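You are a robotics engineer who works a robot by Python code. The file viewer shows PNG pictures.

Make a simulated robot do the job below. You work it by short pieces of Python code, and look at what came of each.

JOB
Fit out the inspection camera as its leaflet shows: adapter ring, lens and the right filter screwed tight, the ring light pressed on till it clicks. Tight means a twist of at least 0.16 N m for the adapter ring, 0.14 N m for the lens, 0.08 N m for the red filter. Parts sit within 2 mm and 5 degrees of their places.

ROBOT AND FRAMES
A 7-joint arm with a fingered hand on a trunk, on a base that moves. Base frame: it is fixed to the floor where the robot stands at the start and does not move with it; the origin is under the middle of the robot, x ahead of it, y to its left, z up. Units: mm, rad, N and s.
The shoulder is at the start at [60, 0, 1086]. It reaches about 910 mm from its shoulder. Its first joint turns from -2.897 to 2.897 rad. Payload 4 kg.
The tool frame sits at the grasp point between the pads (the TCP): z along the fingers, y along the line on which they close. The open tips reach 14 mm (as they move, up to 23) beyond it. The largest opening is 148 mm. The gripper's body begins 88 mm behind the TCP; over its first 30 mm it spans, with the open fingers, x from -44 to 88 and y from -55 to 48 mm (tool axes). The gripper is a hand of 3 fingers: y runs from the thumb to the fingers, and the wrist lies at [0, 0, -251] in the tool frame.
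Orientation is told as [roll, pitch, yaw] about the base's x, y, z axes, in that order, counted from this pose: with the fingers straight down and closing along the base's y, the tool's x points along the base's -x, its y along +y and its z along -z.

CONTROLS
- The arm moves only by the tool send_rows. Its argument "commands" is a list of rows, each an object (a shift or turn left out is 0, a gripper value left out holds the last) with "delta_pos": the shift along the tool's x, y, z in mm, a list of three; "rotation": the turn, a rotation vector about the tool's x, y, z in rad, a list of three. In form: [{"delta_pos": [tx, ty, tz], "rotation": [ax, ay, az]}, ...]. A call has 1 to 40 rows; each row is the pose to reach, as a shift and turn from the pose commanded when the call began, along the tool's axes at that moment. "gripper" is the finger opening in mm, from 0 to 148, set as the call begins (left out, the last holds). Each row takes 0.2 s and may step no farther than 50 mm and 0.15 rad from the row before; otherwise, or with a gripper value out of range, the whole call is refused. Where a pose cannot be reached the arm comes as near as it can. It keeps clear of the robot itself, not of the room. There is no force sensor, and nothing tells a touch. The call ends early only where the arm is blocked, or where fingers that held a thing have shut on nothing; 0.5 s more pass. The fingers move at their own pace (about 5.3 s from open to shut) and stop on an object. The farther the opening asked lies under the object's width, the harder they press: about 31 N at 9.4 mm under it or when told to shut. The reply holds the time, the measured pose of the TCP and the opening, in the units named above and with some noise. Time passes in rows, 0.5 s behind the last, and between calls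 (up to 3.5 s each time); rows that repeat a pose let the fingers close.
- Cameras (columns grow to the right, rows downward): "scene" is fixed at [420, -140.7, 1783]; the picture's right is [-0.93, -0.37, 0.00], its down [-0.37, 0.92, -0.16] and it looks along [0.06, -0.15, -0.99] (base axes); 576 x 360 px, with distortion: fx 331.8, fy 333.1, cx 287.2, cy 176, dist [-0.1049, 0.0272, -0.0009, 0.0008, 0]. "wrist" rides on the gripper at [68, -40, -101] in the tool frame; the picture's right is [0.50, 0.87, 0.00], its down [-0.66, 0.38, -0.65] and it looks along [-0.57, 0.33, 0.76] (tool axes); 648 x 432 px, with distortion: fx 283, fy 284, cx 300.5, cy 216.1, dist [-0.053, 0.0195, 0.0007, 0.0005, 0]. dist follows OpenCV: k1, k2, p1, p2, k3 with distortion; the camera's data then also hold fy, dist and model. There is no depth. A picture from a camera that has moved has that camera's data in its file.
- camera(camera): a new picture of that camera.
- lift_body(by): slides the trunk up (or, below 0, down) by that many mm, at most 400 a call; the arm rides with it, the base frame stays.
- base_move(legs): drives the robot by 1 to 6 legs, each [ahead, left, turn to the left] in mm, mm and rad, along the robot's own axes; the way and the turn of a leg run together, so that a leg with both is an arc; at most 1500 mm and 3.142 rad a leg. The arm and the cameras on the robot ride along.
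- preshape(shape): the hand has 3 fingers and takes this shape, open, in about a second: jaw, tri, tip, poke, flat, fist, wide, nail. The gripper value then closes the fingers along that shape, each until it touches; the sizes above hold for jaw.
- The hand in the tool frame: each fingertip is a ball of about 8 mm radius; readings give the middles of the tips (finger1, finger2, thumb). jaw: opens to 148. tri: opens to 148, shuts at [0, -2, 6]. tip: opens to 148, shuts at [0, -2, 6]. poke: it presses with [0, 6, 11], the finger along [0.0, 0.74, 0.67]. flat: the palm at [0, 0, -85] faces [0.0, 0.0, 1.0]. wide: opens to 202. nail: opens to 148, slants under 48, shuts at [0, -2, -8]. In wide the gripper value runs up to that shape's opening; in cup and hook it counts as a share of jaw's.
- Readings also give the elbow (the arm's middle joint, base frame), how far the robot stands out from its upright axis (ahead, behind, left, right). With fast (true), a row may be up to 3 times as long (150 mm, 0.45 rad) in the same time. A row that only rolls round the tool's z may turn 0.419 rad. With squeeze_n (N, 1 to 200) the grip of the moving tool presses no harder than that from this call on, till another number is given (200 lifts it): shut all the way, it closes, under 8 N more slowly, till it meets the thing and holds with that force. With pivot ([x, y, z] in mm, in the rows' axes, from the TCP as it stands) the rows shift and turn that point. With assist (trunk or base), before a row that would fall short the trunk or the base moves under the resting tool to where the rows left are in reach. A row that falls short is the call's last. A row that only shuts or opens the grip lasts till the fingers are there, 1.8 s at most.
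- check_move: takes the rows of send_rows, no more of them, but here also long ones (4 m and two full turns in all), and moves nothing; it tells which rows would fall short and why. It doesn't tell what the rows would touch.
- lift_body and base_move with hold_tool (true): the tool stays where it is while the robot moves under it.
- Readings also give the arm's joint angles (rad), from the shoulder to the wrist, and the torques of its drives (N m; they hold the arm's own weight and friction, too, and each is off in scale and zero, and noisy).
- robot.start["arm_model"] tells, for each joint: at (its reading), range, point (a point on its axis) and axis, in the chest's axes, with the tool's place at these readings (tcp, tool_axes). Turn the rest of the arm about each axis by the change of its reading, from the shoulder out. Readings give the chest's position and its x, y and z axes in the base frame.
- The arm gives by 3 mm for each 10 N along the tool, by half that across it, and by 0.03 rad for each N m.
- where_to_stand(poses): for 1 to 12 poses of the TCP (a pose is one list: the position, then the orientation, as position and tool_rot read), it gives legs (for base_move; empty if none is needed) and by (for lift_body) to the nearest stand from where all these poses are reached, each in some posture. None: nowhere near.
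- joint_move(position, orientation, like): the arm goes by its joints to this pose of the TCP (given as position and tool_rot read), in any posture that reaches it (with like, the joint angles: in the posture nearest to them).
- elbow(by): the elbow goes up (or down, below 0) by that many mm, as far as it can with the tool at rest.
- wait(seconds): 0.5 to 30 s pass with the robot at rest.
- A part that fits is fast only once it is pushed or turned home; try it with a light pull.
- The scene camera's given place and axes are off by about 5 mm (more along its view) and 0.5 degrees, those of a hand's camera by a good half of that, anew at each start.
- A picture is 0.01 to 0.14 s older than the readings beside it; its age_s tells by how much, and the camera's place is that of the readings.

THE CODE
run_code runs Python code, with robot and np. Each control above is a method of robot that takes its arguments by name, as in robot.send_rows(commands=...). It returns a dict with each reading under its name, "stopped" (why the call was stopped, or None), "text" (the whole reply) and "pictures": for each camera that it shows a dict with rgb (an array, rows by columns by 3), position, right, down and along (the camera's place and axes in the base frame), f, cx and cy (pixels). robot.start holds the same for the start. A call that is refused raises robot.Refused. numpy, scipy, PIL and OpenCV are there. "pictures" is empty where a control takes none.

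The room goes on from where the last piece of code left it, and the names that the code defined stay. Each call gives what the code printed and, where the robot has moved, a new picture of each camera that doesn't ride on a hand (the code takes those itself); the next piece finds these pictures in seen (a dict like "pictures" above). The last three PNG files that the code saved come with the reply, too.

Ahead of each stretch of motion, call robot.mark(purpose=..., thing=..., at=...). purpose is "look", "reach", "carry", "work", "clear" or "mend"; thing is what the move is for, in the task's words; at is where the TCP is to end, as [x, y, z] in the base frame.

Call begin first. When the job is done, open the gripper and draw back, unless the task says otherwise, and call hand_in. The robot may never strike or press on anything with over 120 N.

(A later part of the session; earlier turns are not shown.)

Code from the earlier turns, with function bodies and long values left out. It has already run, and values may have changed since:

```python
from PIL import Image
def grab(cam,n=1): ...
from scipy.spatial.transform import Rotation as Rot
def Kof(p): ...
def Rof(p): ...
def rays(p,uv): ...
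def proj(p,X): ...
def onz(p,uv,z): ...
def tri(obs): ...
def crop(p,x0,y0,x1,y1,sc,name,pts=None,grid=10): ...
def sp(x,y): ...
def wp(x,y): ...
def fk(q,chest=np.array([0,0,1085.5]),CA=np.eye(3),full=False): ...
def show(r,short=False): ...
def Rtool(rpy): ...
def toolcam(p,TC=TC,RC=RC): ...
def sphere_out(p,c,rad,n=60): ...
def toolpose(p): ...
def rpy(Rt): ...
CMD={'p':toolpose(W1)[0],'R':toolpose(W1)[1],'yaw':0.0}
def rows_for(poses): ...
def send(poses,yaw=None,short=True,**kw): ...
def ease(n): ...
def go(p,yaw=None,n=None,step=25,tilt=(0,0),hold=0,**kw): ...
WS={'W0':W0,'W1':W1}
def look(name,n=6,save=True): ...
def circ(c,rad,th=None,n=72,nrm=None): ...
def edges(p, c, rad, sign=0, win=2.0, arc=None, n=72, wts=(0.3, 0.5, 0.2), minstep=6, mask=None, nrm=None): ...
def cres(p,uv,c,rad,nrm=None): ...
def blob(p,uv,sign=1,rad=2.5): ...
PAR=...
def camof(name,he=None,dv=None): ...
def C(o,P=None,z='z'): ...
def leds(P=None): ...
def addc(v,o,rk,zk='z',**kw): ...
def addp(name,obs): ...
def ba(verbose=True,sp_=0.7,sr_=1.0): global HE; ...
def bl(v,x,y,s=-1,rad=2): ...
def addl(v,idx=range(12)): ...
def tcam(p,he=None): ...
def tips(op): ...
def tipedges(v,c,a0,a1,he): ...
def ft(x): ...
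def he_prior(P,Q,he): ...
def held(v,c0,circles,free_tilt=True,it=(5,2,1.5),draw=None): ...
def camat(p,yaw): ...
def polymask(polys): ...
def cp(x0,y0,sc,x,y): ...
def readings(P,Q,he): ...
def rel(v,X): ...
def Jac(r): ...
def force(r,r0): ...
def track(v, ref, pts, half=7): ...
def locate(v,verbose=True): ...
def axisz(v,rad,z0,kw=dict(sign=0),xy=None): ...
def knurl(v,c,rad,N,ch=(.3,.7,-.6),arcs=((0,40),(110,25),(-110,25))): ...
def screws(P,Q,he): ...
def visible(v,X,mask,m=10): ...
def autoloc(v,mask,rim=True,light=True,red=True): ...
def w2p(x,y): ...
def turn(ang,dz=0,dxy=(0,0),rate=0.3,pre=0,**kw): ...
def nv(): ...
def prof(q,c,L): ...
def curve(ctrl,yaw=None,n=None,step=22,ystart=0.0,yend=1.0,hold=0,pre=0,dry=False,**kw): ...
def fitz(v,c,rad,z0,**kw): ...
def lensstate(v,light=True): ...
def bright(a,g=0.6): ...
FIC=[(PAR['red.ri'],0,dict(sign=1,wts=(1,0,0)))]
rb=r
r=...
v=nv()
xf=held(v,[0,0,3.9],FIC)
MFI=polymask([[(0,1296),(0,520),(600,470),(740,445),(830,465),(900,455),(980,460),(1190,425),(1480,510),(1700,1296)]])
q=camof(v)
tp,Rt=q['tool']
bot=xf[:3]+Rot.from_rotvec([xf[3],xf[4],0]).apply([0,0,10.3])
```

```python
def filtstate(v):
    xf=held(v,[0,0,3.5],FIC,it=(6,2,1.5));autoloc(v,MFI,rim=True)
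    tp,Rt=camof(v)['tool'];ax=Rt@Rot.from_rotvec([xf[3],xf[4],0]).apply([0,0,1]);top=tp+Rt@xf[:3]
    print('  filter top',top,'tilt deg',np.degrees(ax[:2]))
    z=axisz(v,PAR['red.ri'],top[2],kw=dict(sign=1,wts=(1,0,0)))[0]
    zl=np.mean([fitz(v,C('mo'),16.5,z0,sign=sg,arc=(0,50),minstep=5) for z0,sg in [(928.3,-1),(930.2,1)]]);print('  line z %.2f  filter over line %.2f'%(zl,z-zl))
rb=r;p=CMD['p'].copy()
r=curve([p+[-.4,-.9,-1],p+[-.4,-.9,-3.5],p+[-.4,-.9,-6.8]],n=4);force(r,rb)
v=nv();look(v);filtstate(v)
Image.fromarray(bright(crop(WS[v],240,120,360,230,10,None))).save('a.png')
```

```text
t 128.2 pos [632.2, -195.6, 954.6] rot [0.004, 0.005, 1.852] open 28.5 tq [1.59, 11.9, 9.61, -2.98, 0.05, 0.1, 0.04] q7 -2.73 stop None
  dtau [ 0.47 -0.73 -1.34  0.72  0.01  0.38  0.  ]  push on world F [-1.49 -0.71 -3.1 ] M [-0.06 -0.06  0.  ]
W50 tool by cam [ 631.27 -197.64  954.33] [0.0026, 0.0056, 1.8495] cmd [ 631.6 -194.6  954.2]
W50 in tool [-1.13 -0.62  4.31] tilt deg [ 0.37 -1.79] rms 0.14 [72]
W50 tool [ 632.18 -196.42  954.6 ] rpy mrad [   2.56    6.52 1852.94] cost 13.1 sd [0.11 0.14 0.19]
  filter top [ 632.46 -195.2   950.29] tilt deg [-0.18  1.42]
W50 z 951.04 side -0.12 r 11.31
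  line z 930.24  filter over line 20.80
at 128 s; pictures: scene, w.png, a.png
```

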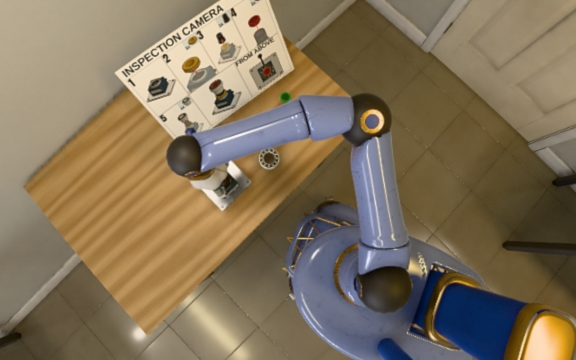

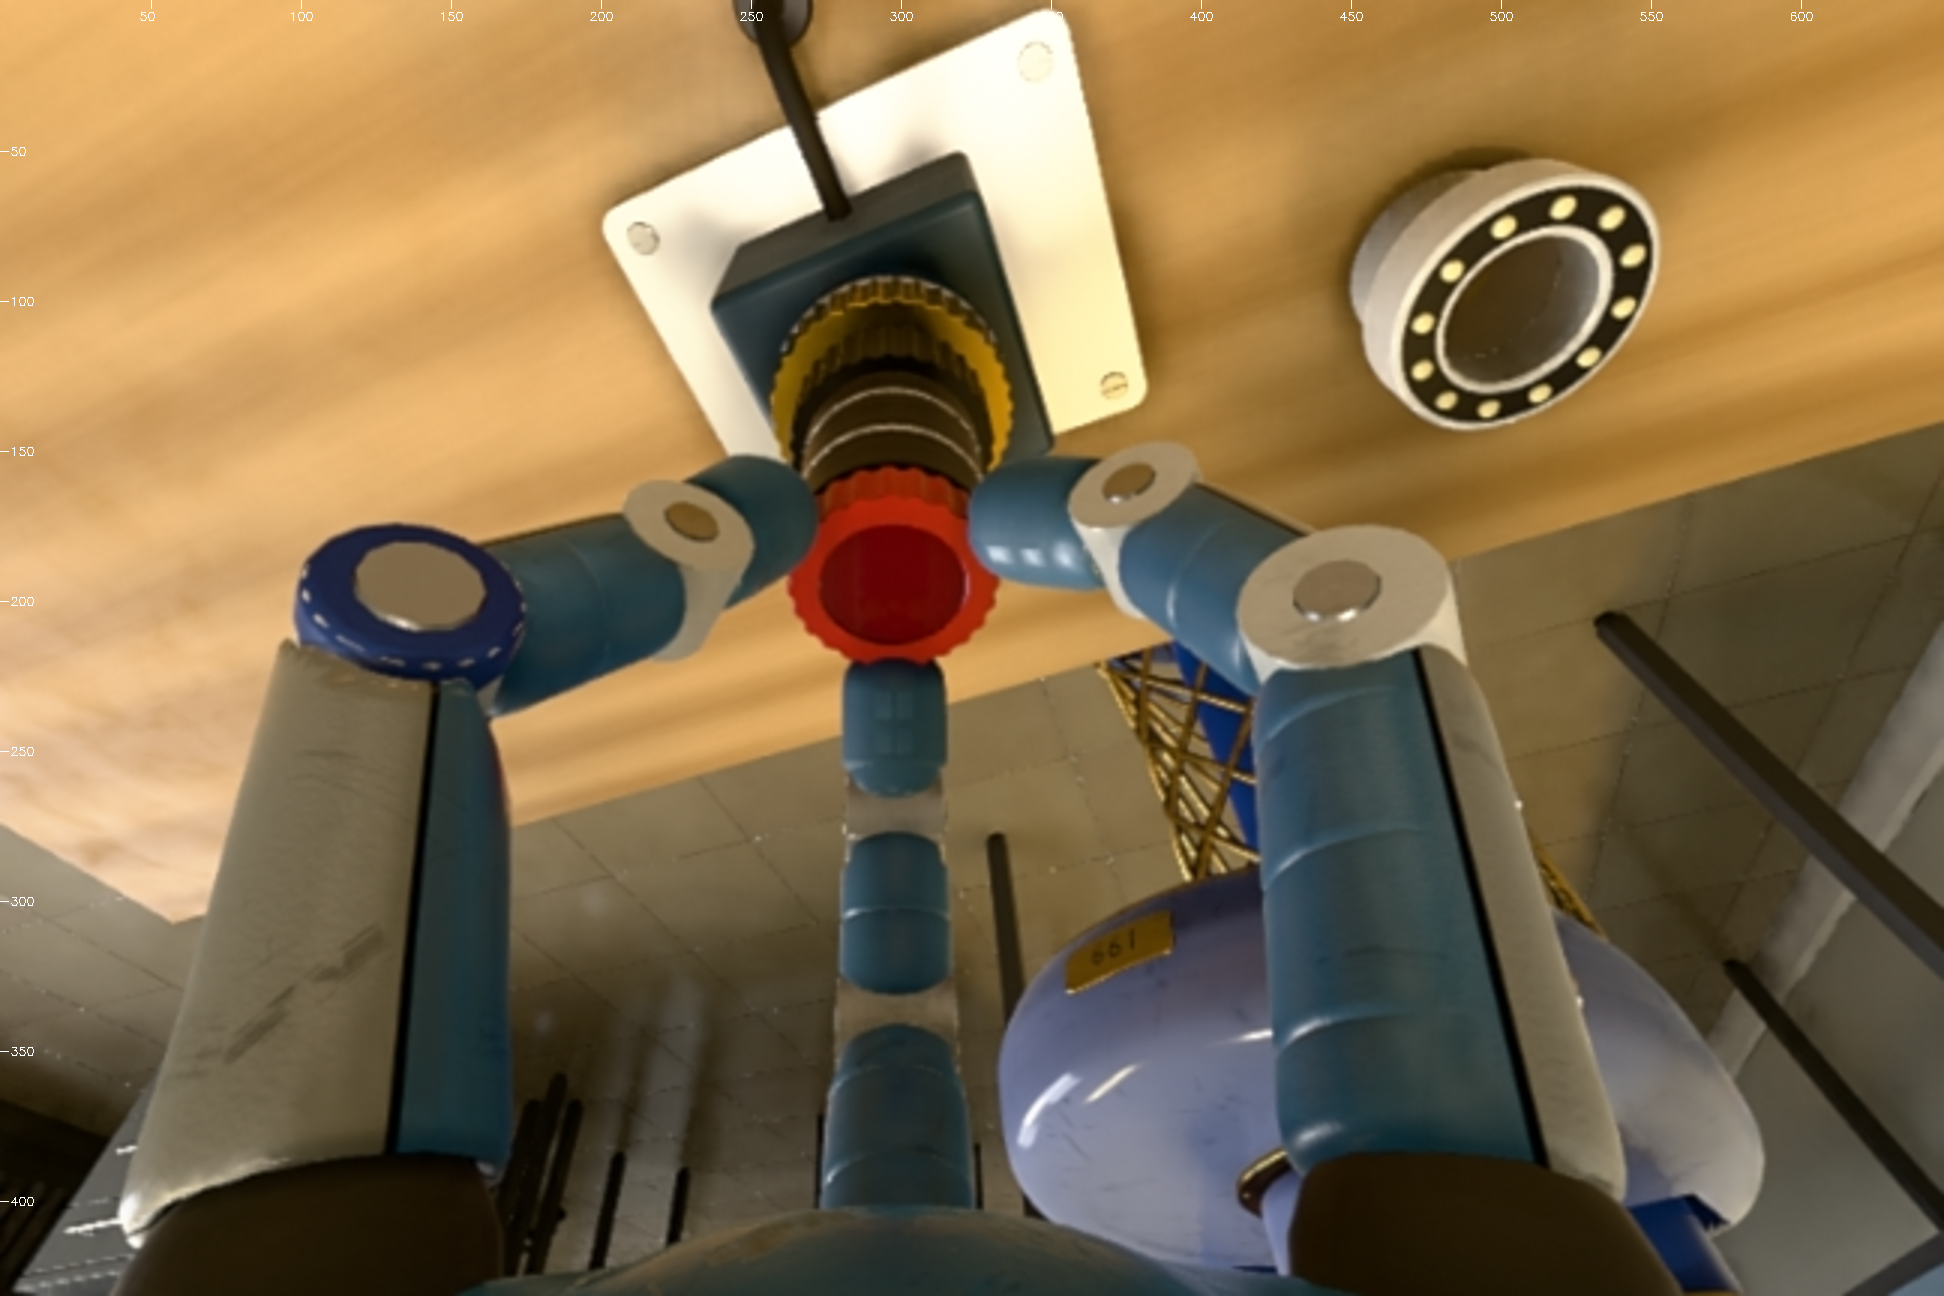

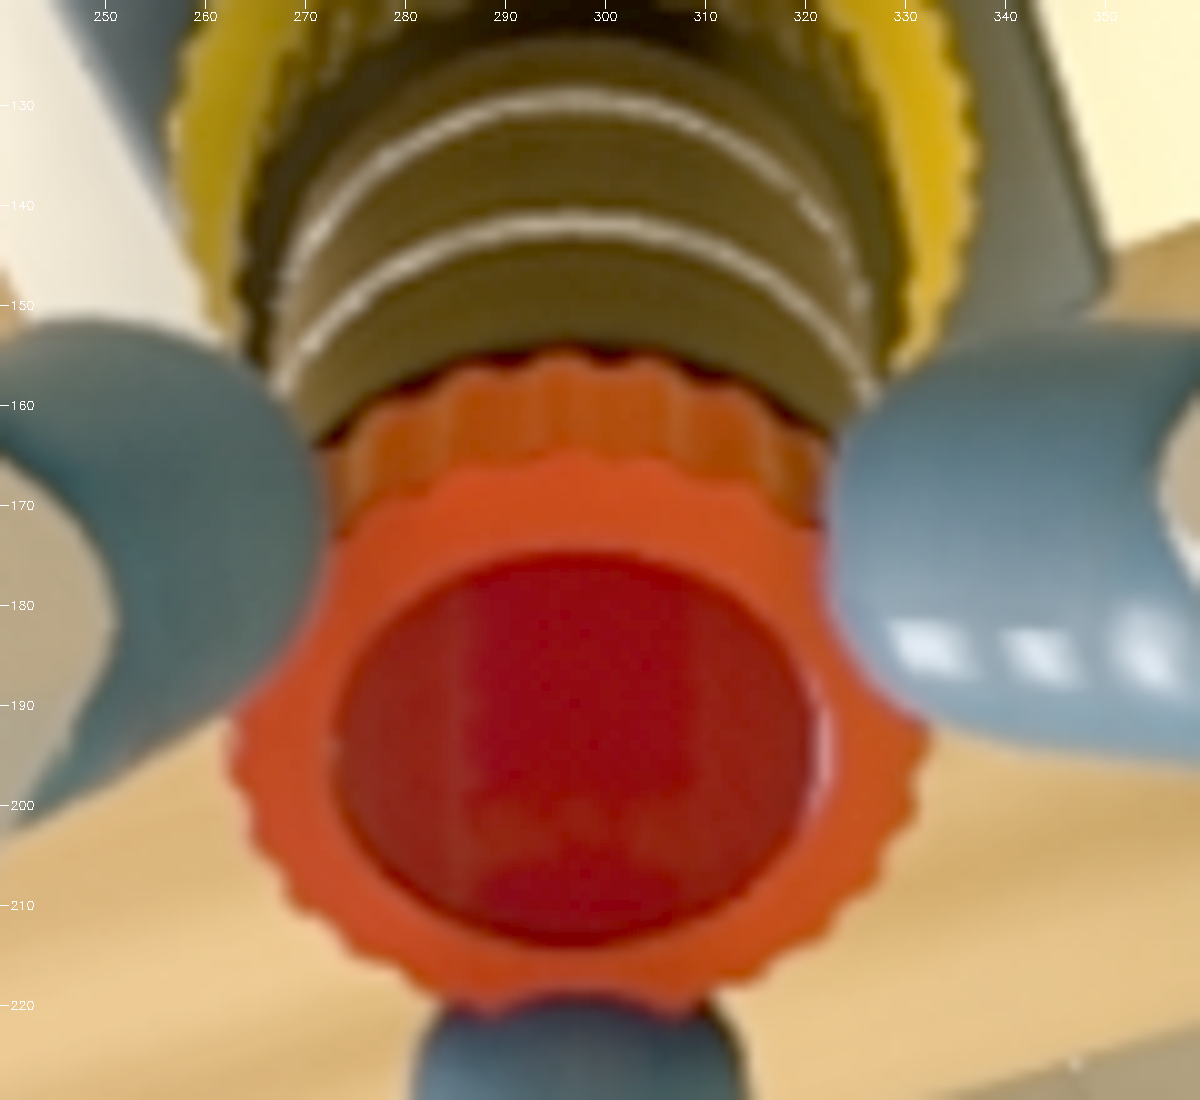

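```python
robot.mark(purpose='work',thing='red filter',at=[633,-195.5,953])
r=turn(1.5,dz=-0.6,dxy=(0.2,0.6),gripper=0,squeeze_n=8)
v=nv();look(v);filtstate(v);vs=['W50',v]
if abs(r['joint torques'][6])<0.10 and not r['stopped']:
    r=turn(4.4,dz=-0.5,dxy=(-0.1,0.2))
    v=nv();look(v);filtstate(v);vs.append(v)
Image.fromarray(bright(np.vstack([crop(WS[v],255,132,345,182,10,None) for v in vs]))).save('a.png')
```

```text
t 130.2 pos [633.3, -196.5, 955.8] rot [0.004, 0.003, 0.357] open 29.2 tq [0.63, 11.95, 8.59, -6.72, -0.52, -0.59, -0.01] q7 -1.328 stop None
  tips ang [-0.1 -1.7  0.5] rad [22.04 22.45 21.6 ] z [6.2 5.3 6. ]
W51 tool by cam [ 631.98 -195.02  954.81] [0.0012, 0.005, 0.356] cmd [ 631.8 -194.   953.6]
W51 in tool [ 0.83 -0.62  2.51] tilt deg [0.38 0.14] rms 0.23 [72]
few W51 red ri 0
few W51 red ri 0
W51 tool [ 632.91 -195.09  954.74] rpy mrad [  1.77   3.73 357.21] cost 6.4 sd [0.17 0.18 0.56]
  filter top [ 632.33 -195.96  952.24] tilt deg [-0.23 -0.39]
W51 z 951.22 side -0.15 r 11.40
  line z 930.51  filter over line 20.71
t 133.6 pos [633.6, -195.3, 954.4] rot [-0.006, -0.003, 2.235] open 29.4 tq [0.16, 10.39, 3.99, -7.27, 0.04, -0.2, 0.07] q7 2.712 stop None
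  tips ang [ 0.3  4.5 -0.3] rad [20.03 22.27 22.4 ] z [6.  5.6 5.3]
W52 tool by cam [ 632.53 -198.94  953.47] [-0.0052, -0.0012, 2.2359] cmd [ 631.7 -193.8  953.1]
W52 in tool [-1.19 -1.01  3.51] tilt deg [ 1.   -1.36] rms 0.22 [72]
W52 tool [ 632.52 -196.96  953.31] rpy mrad [  -4.51   -0.56 2235.9 ] cost 8.5 sd [0.17 0.16 0.44]
  filter top [ 632.6  -195.39  949.8 ] tilt deg [0.13 1.87]
W52 z 950.28 side -0.04 r 11.31
  line z 930.10  filter over line 20.18
at 134 s; pictures: scene, w.png, a.png
```

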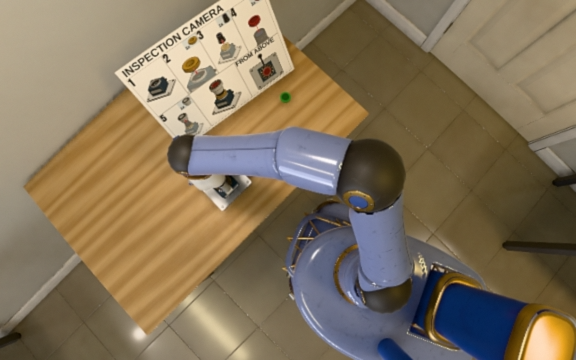

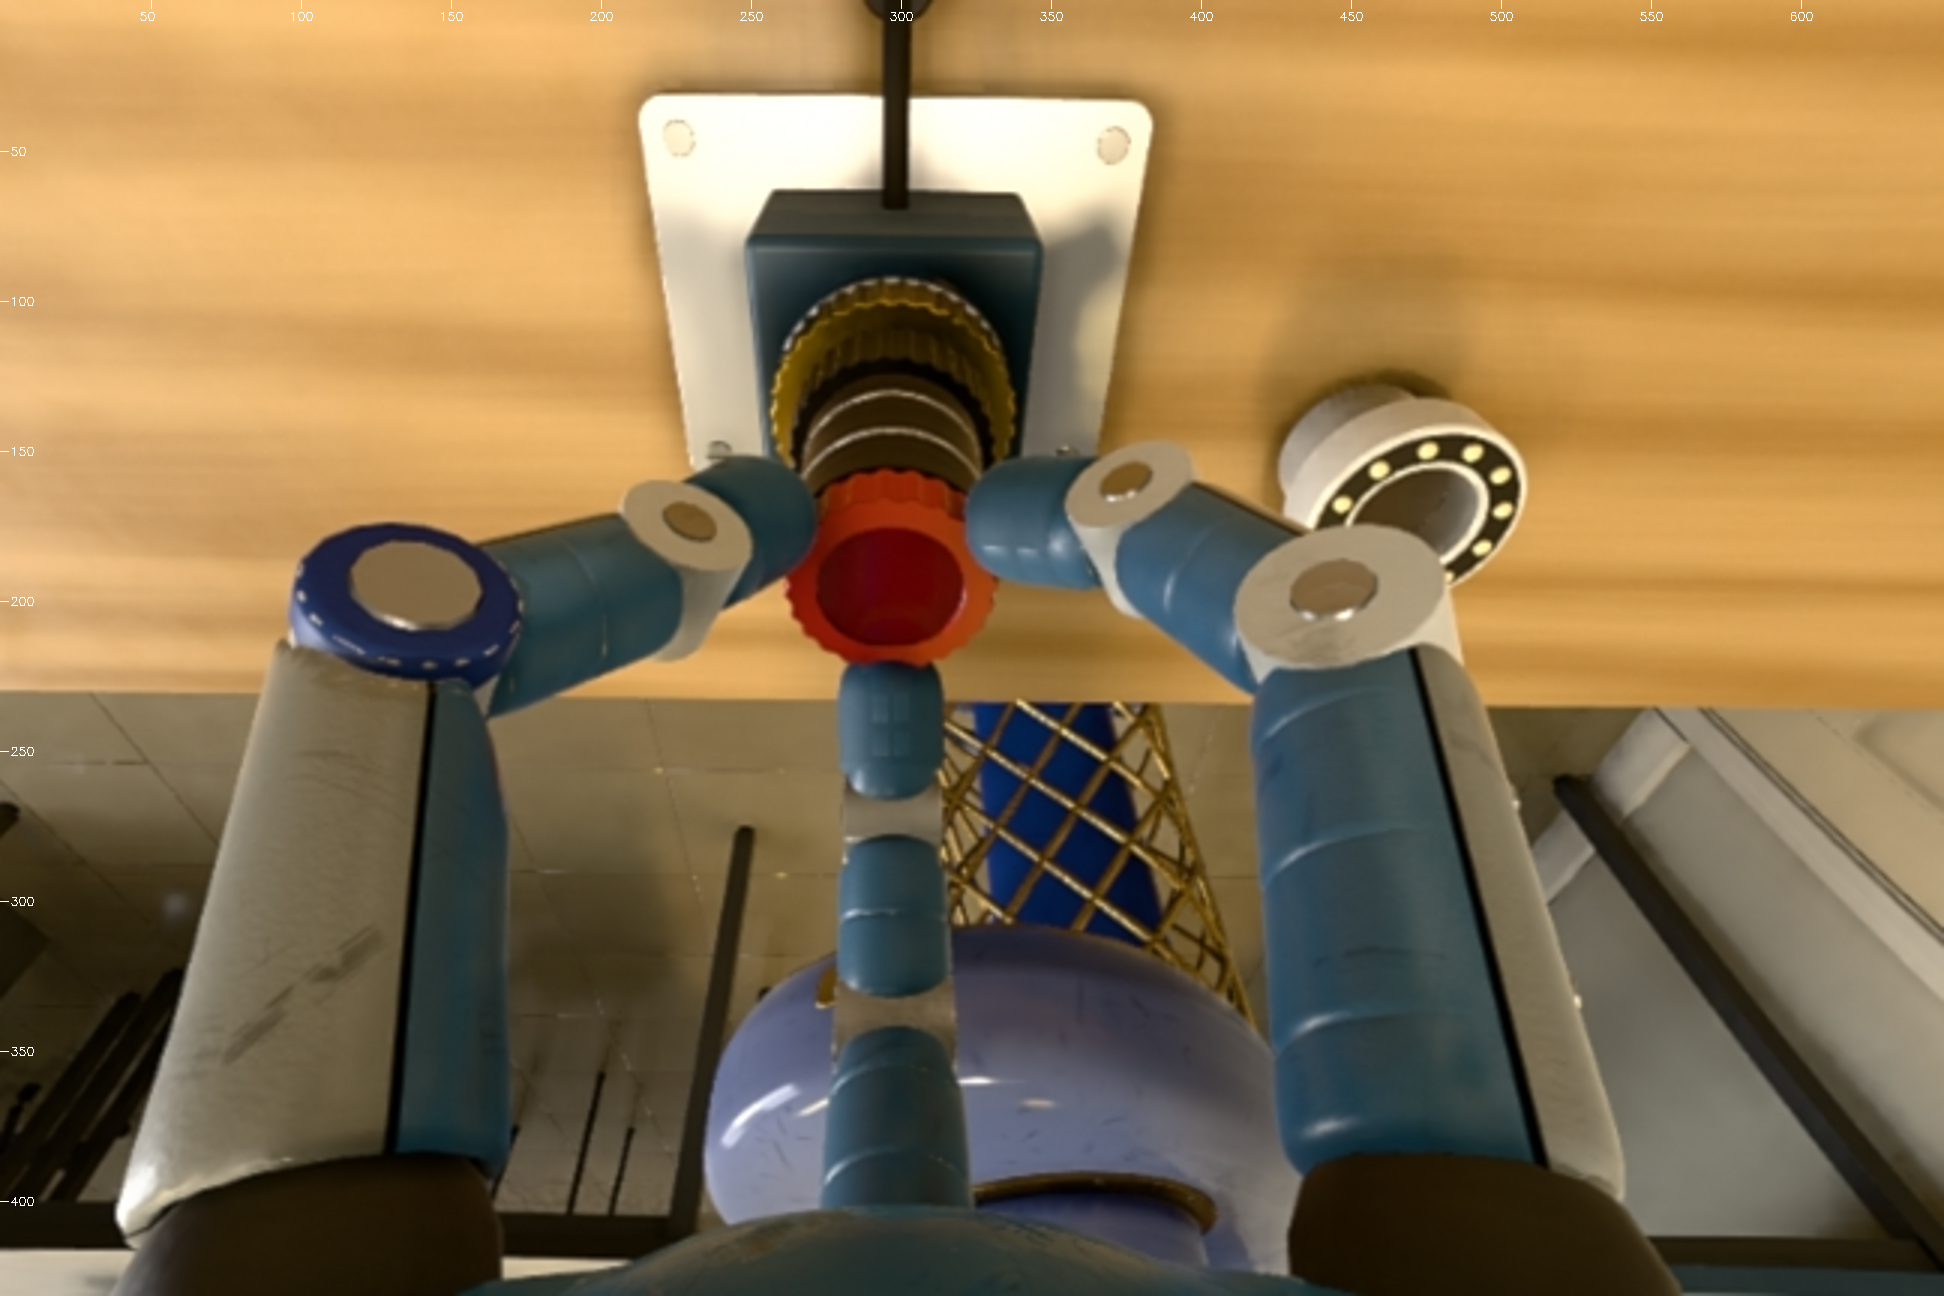

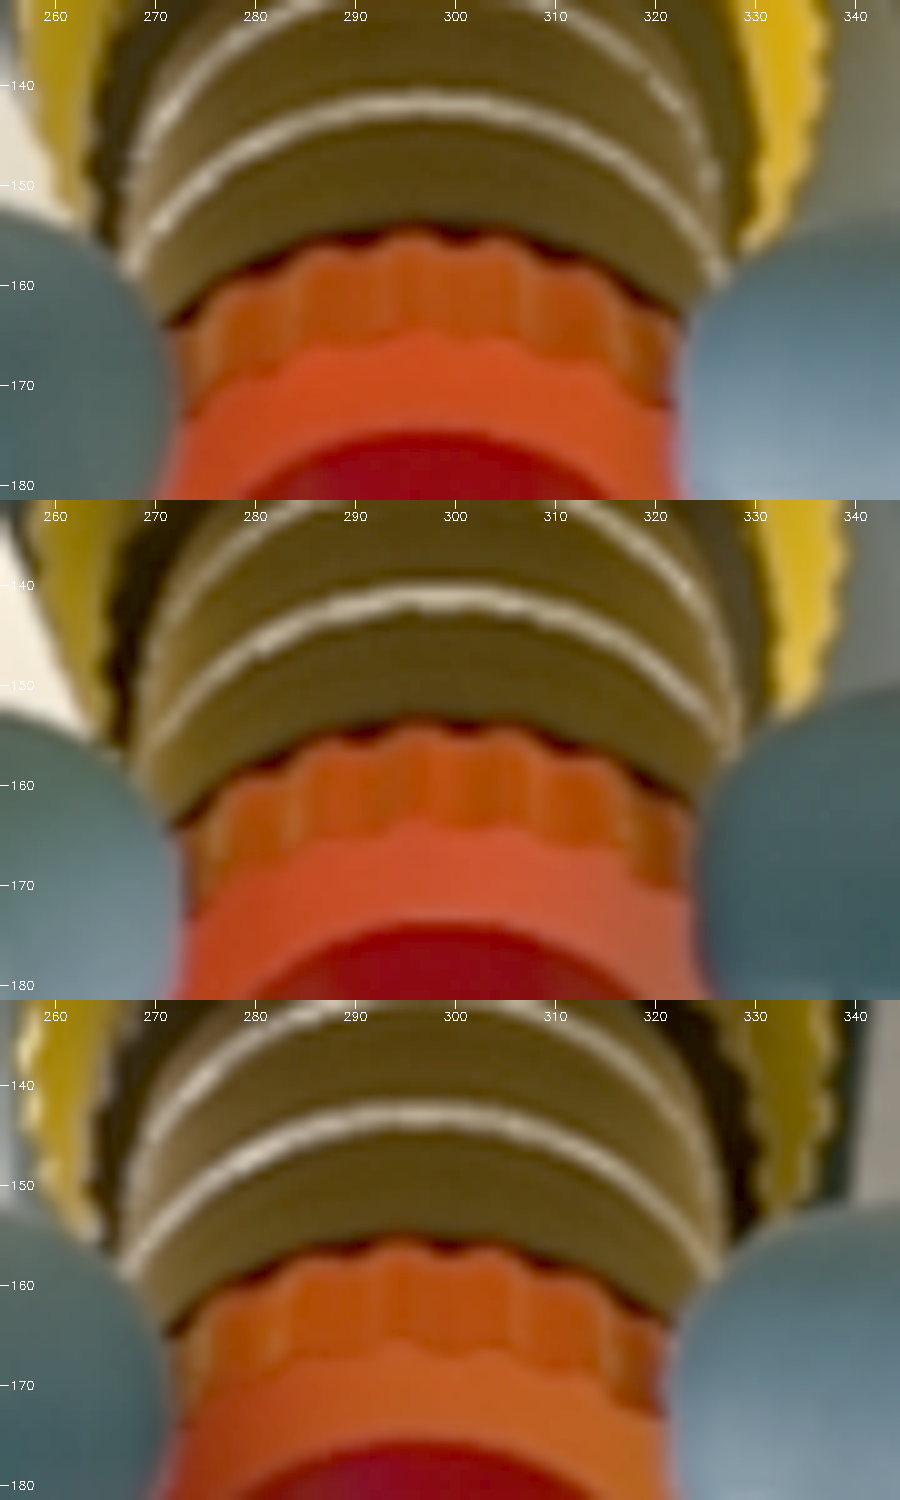

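```python
_al=autoloc
def autoloc(v,mask,rim=True,light=True,red=False): return _al(v,mask,rim,light,red)
r=turn(-5.9,dz=0.6,dxy=(0,0.3),rate=0.395,pre=2,gripper=41);rb=r
v=nv();look(v);filtstate(v);vs=[v]
for i,a in enumerate([3.6,2.3]):
    r=turn(a,dz=-0.09*a,pre=3 if i==0 else 0,gripper=0,squeeze_n=8)
    v=nv();look(v);vs.append(v);filtstate(v)
    if abs(r['joint torques'][6])>0.10 or r['stopped']: break
Image.fromarray(bright(np.vstack([crop(WS[v],255,132,345,182,10,None) for v in vs]))).save('a.png')
```

```text
t 138.3 pos [633.3, -195.7, 954.0] rot [0.0, -0.003, 1.858] open 40.3 tq [0.95, 12.66, 11.2, -3.43, 0.04, -0.25, 0.02] q7 -2.737 stop None
  tips ang [1.1 0.2 0.4] rad [28.26 28.35 28.1 ] z [6.  6.2 5.8]
W53 tool by cam [ 631.44 -196.84  954.13] [-0.0007, -0.0023, 1.8592] cmd [ 631.7 -193.5  953.7]
W53 in tool [-0.37 -0.21  2.68] tilt deg [ 0.24 -0.77] rms 0.13 [72]
W53 tool [ 632.6  -195.91  952.96] rpy mrad [  -0.25   -0.67 1859.6 ] cost 20.0 sd [0.11 0.15 0.23]
  filter top [ 632.7  -195.49  950.28] tilt deg [0.01 0.84]
W53 z 950.51 side -0.17 r 11.33
  line z 930.20  filter over line 20.31
t 142.8 pos [632.7, -195.8, 953.3] rot [-0.001, -0.001, -1.749] open 28.8 tq [1.4, 11.37, 5.53, -8.76, -0.29, -0.47, -0.03] q7 0.555 stop None
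  tips ang [ 0.3  3.  -0.3] rad [21.78 21.33 21.3 ] z [6.5 5.6 5.5]
W54 tool by cam [ 634.88 -195.59  951.9 ] [-0.0015, -0.0008, -1.7481] cmd [ 631.7  -193.5   953.38]
W54 in tool [ 0.47 -1.16  1.72] tilt deg [0.77 1.36] rms 0.21 [72]
lost s1 0.36998856
lost s1 0.36996955
W54 tool [ 633.91 -195.56  952.5 ] rpy mrad [   -0.91    -1.23 -1748.83] cost 4.3 sd [0.15 0.19 0.55]
  filter top [ 632.85 -194.9   950.78] tilt deg [-0.58  1.42]
W54 z 949.98 side -0.11 r 11.30
  line z 930.31  filter over line 19.67
t 144.9 pos [633.2, -196.1, 953.2] rot [0.002, -0.002, 2.234] open 29.7 tq [0.05, 12.81, 5.54, -9.2, -0.05, -0.4, -0.04] q7 2.717 stop None
  tips ang [ 1.9  0.2 -1. ] rad [20.98 22.13 22.  ] z [6.4 6.2 5.3]
W55 tool by cam [ 633.08 -197.86  953.26] [0.0019, 0.0002, 2.2352] cmd [ 631.7  -193.5   953.17]
W55 in tool [-0.36 -0.53  2.03] tilt deg [ 1.24 -1.23] rms 0.15 [72]
W55 tool [ 633.05 -196.28  952.55] rpy mrad [   2.22    0.77 2235.43] cost 6.2 sd [0.17 0.15 0.44]
  filter top [ 633.25 -195.68  950.52] tilt deg [0.14 1.62]
W55 z 950.06 side -0.05 r 11.40
  line z 930.07  filter over line 19.99
at 145 s; pictures: scene, w.png, a.png
```

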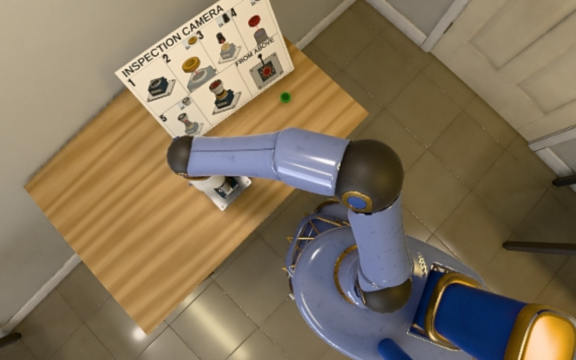

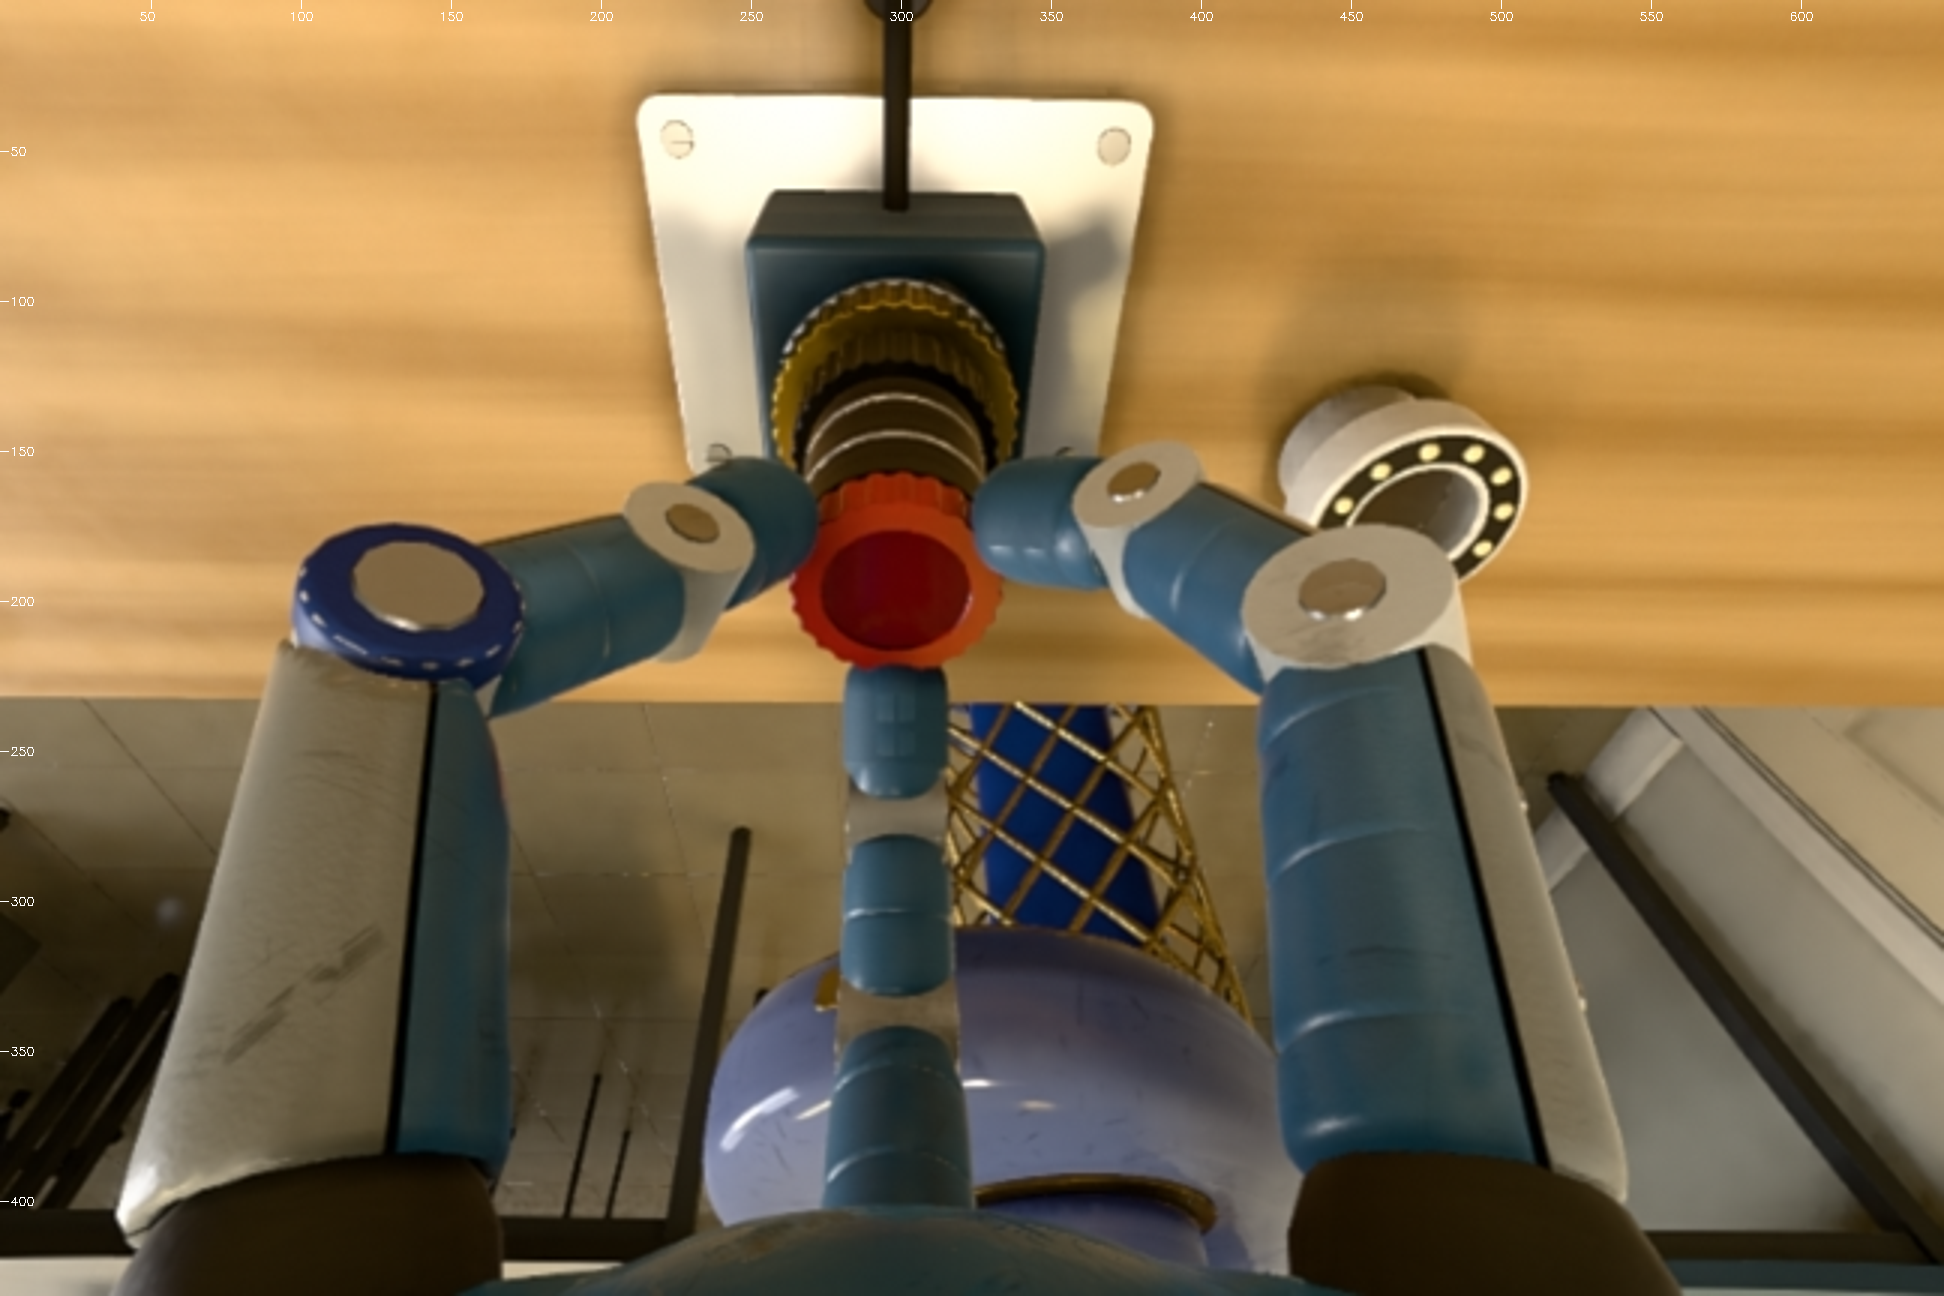

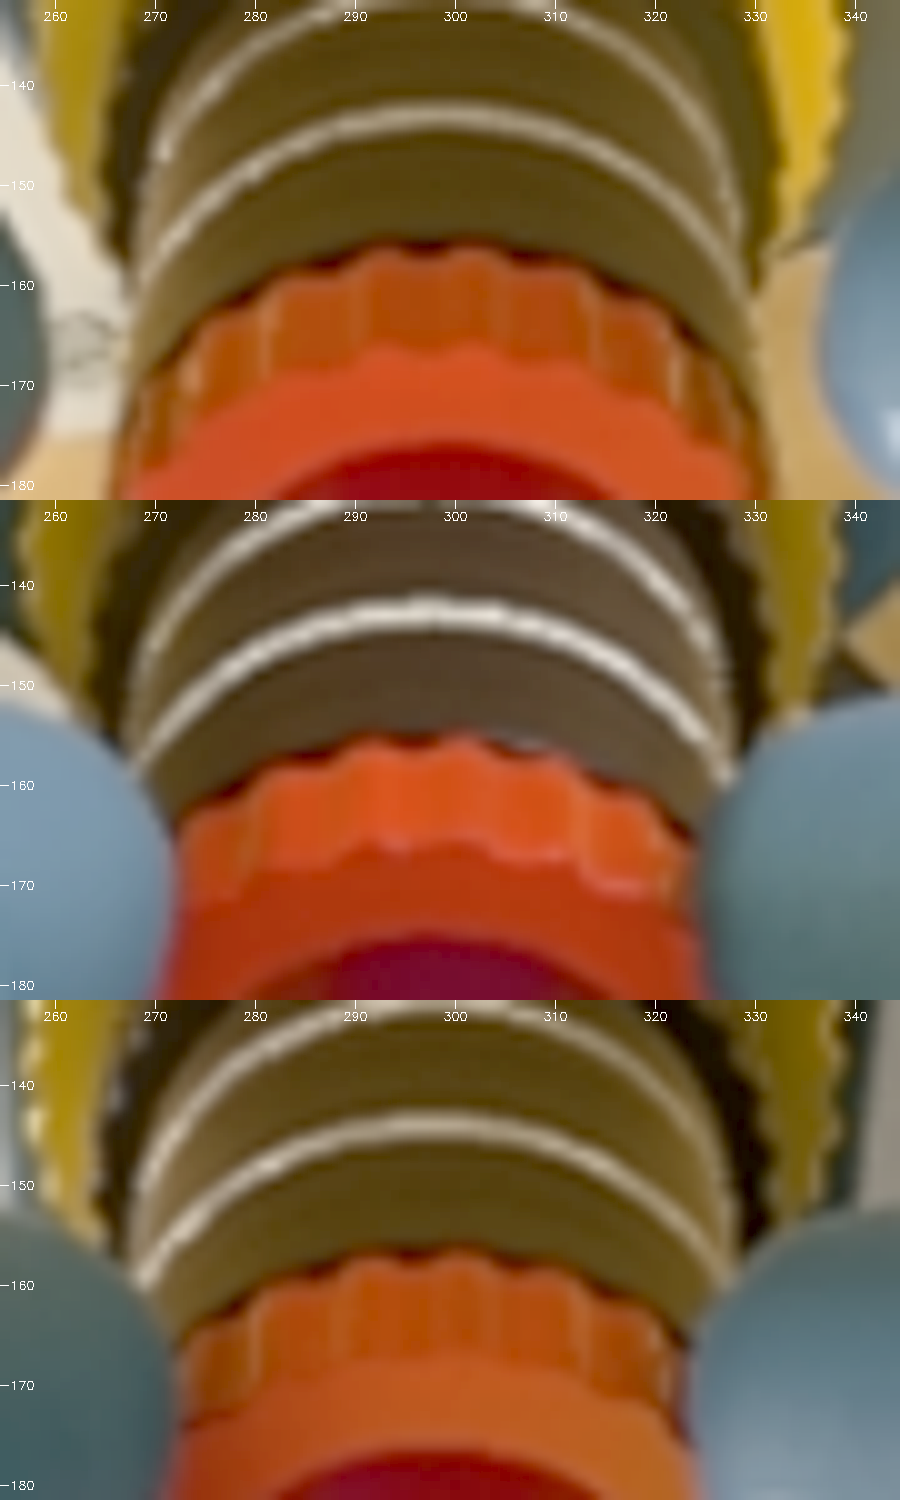

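```python
def bit(r,th=0.085):
    T=np.array(r['fingertips']);a=np.degrees(np.arctan2(T[:,1],T[:,0]))-[30,150,-90]
    return r['joint torques'][6]>th or a[:2].mean()<-4 or bool(r['stopped'])
r=turn(-5.9,dz=0.9,dxy=(0,0.2),rate=0.395,pre=2,gripper=41);rb=r
v=nv();look(v);filtstate(v);vs=[v]
for i,a in enumerate([1.0,1.55,1.55,1.8]):
    r=turn(a,dz=-0.08*a,pre=3 if i==0 else 0,gripper=0,squeeze_n=8)
    v=nv();look(v);vs.append(v)
    if bit(r): break
filtstate(v)
Image.fromarray(bright(np.vstack([crop(WS[v],255,140,345,176,10,None) for v in vs]))).save('a.png')
```

```text
t 149.6 pos [632.1, -195.4, 955.7] rot [0.002, 0.007, 1.855] open 40.3 tq [0.84, 13.35, 10.72, -3.17, 0.09, -0.28, 0.04] q7 -2.724 stop None
  tips ang [ 1.  -1.6 -0.2] rad [28.35 27.7  28.  ] z [6.4 5.4 5.9]
W56 tool by cam [ 631.68 -198.04  955.39] [0.0006, 0.0065, 1.8592] cmd [ 631.7  -193.3   954.07]
W56 in tool [-0.74 -0.69  5.62] tilt deg [-0.43 -1.31] rms 0.16 [72]
W56 tool [ 632.1  -196.05  954.92] rpy mrad [   0.9     7.65 1859.08] cost 16.5 sd [0.11 0.14 0.2 ]
  filter top [ 632.56 -195.19  949.3 ] tilt deg [-0.7  0.7]
W56 z 949.96 side -0.06 r 11.32
  line z 930.18  filter over line 19.78
t 152.0 pos [633.0, -195.8, 954.6] rot [0.003, 0.004, 0.851] open 30.2 tq [0.22, 12.35, 10.72, -5.54, -0.16, -0.8, -0.01] q7 -1.775 stop None
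  tips ang [-2.7 -2.5 -0.8] rad [21.38 22.89 21.6 ] z [4.9 6.5 5.3]
W57 tool by cam [ 631.99 -195.37  955.36] [0.0009, 0.0056, 0.8513] cmd [ 631.7  -193.3   953.99]
t 153.7 pos [633.0, -195.6, 954.7] rot [0.002, -0.002, -0.7] open 29.8 tq [1.77, 12.49, 8.34, -7.62, -0.63, -0.46, 0.04] q7 -0.347 stop None
  tips ang [ 0.6  1.2 -0.8] rad [22.42 22.02 21.6 ] z [5.  4.8 5.3]
W58 tool by cam [ 634.51 -193.83  954.81] [0.0005, -0.0028, -0.6997] cmd [ 631.7  -193.3   953.87]
t 155.3 pos [632.9, -195.0, 955.3] rot [-0.003, -0.002, -2.254] open 29.4 tq [1.0, 11.45, 5.53, -7.33, 0.09, -0.18, 0.01] q7 1.014 stop None
  tips ang [1.1 1.2 1.3] rad [20.55 22.02 21.41] z [5.7 4.8 5.8]
W59 tool by cam [ 635.5  -198.46  954.73] [-0.0034, -0.0025, -2.2512] cmd [ 631.7  -193.3   953.74]
t 157.0 pos [632.8, -195.4, 954.6] rot [0.0, -0.003, 2.229] open 30.0 tq [0.35, 11.13, 4.07, -7.13, 0.06, -0.31, 0.01] q7 2.71 stop None
  tips ang [ 1.  -1.3  1. ] rad [22.88 22.35 22.3 ] z [4.4 5.4 5.1]
W60 tool by cam [ 632.   -198.29  953.99] [-0.001, -0.0019, 2.2311] cmd [ 631.7 -193.3  953.6]
W60 in tool [-0.59 -0.66  4.58] tilt deg [ 0.86 -1.13] rms 0.22 [72]
W60 tool [ 632.46 -196.32  953.55] rpy mrad [  -0.71   -0.94 2231.2 ] cost 7.2 sd [0.17 0.16 0.45]
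  filter top [ 632.61 -195.44  948.97] tilt deg [-0.02  1.49]
W60 z 949.40 side -0.08 r 11.33
  line z 930.10  filter over line 19.30
at 157 s; pictures: scene, w.png, a.png
```

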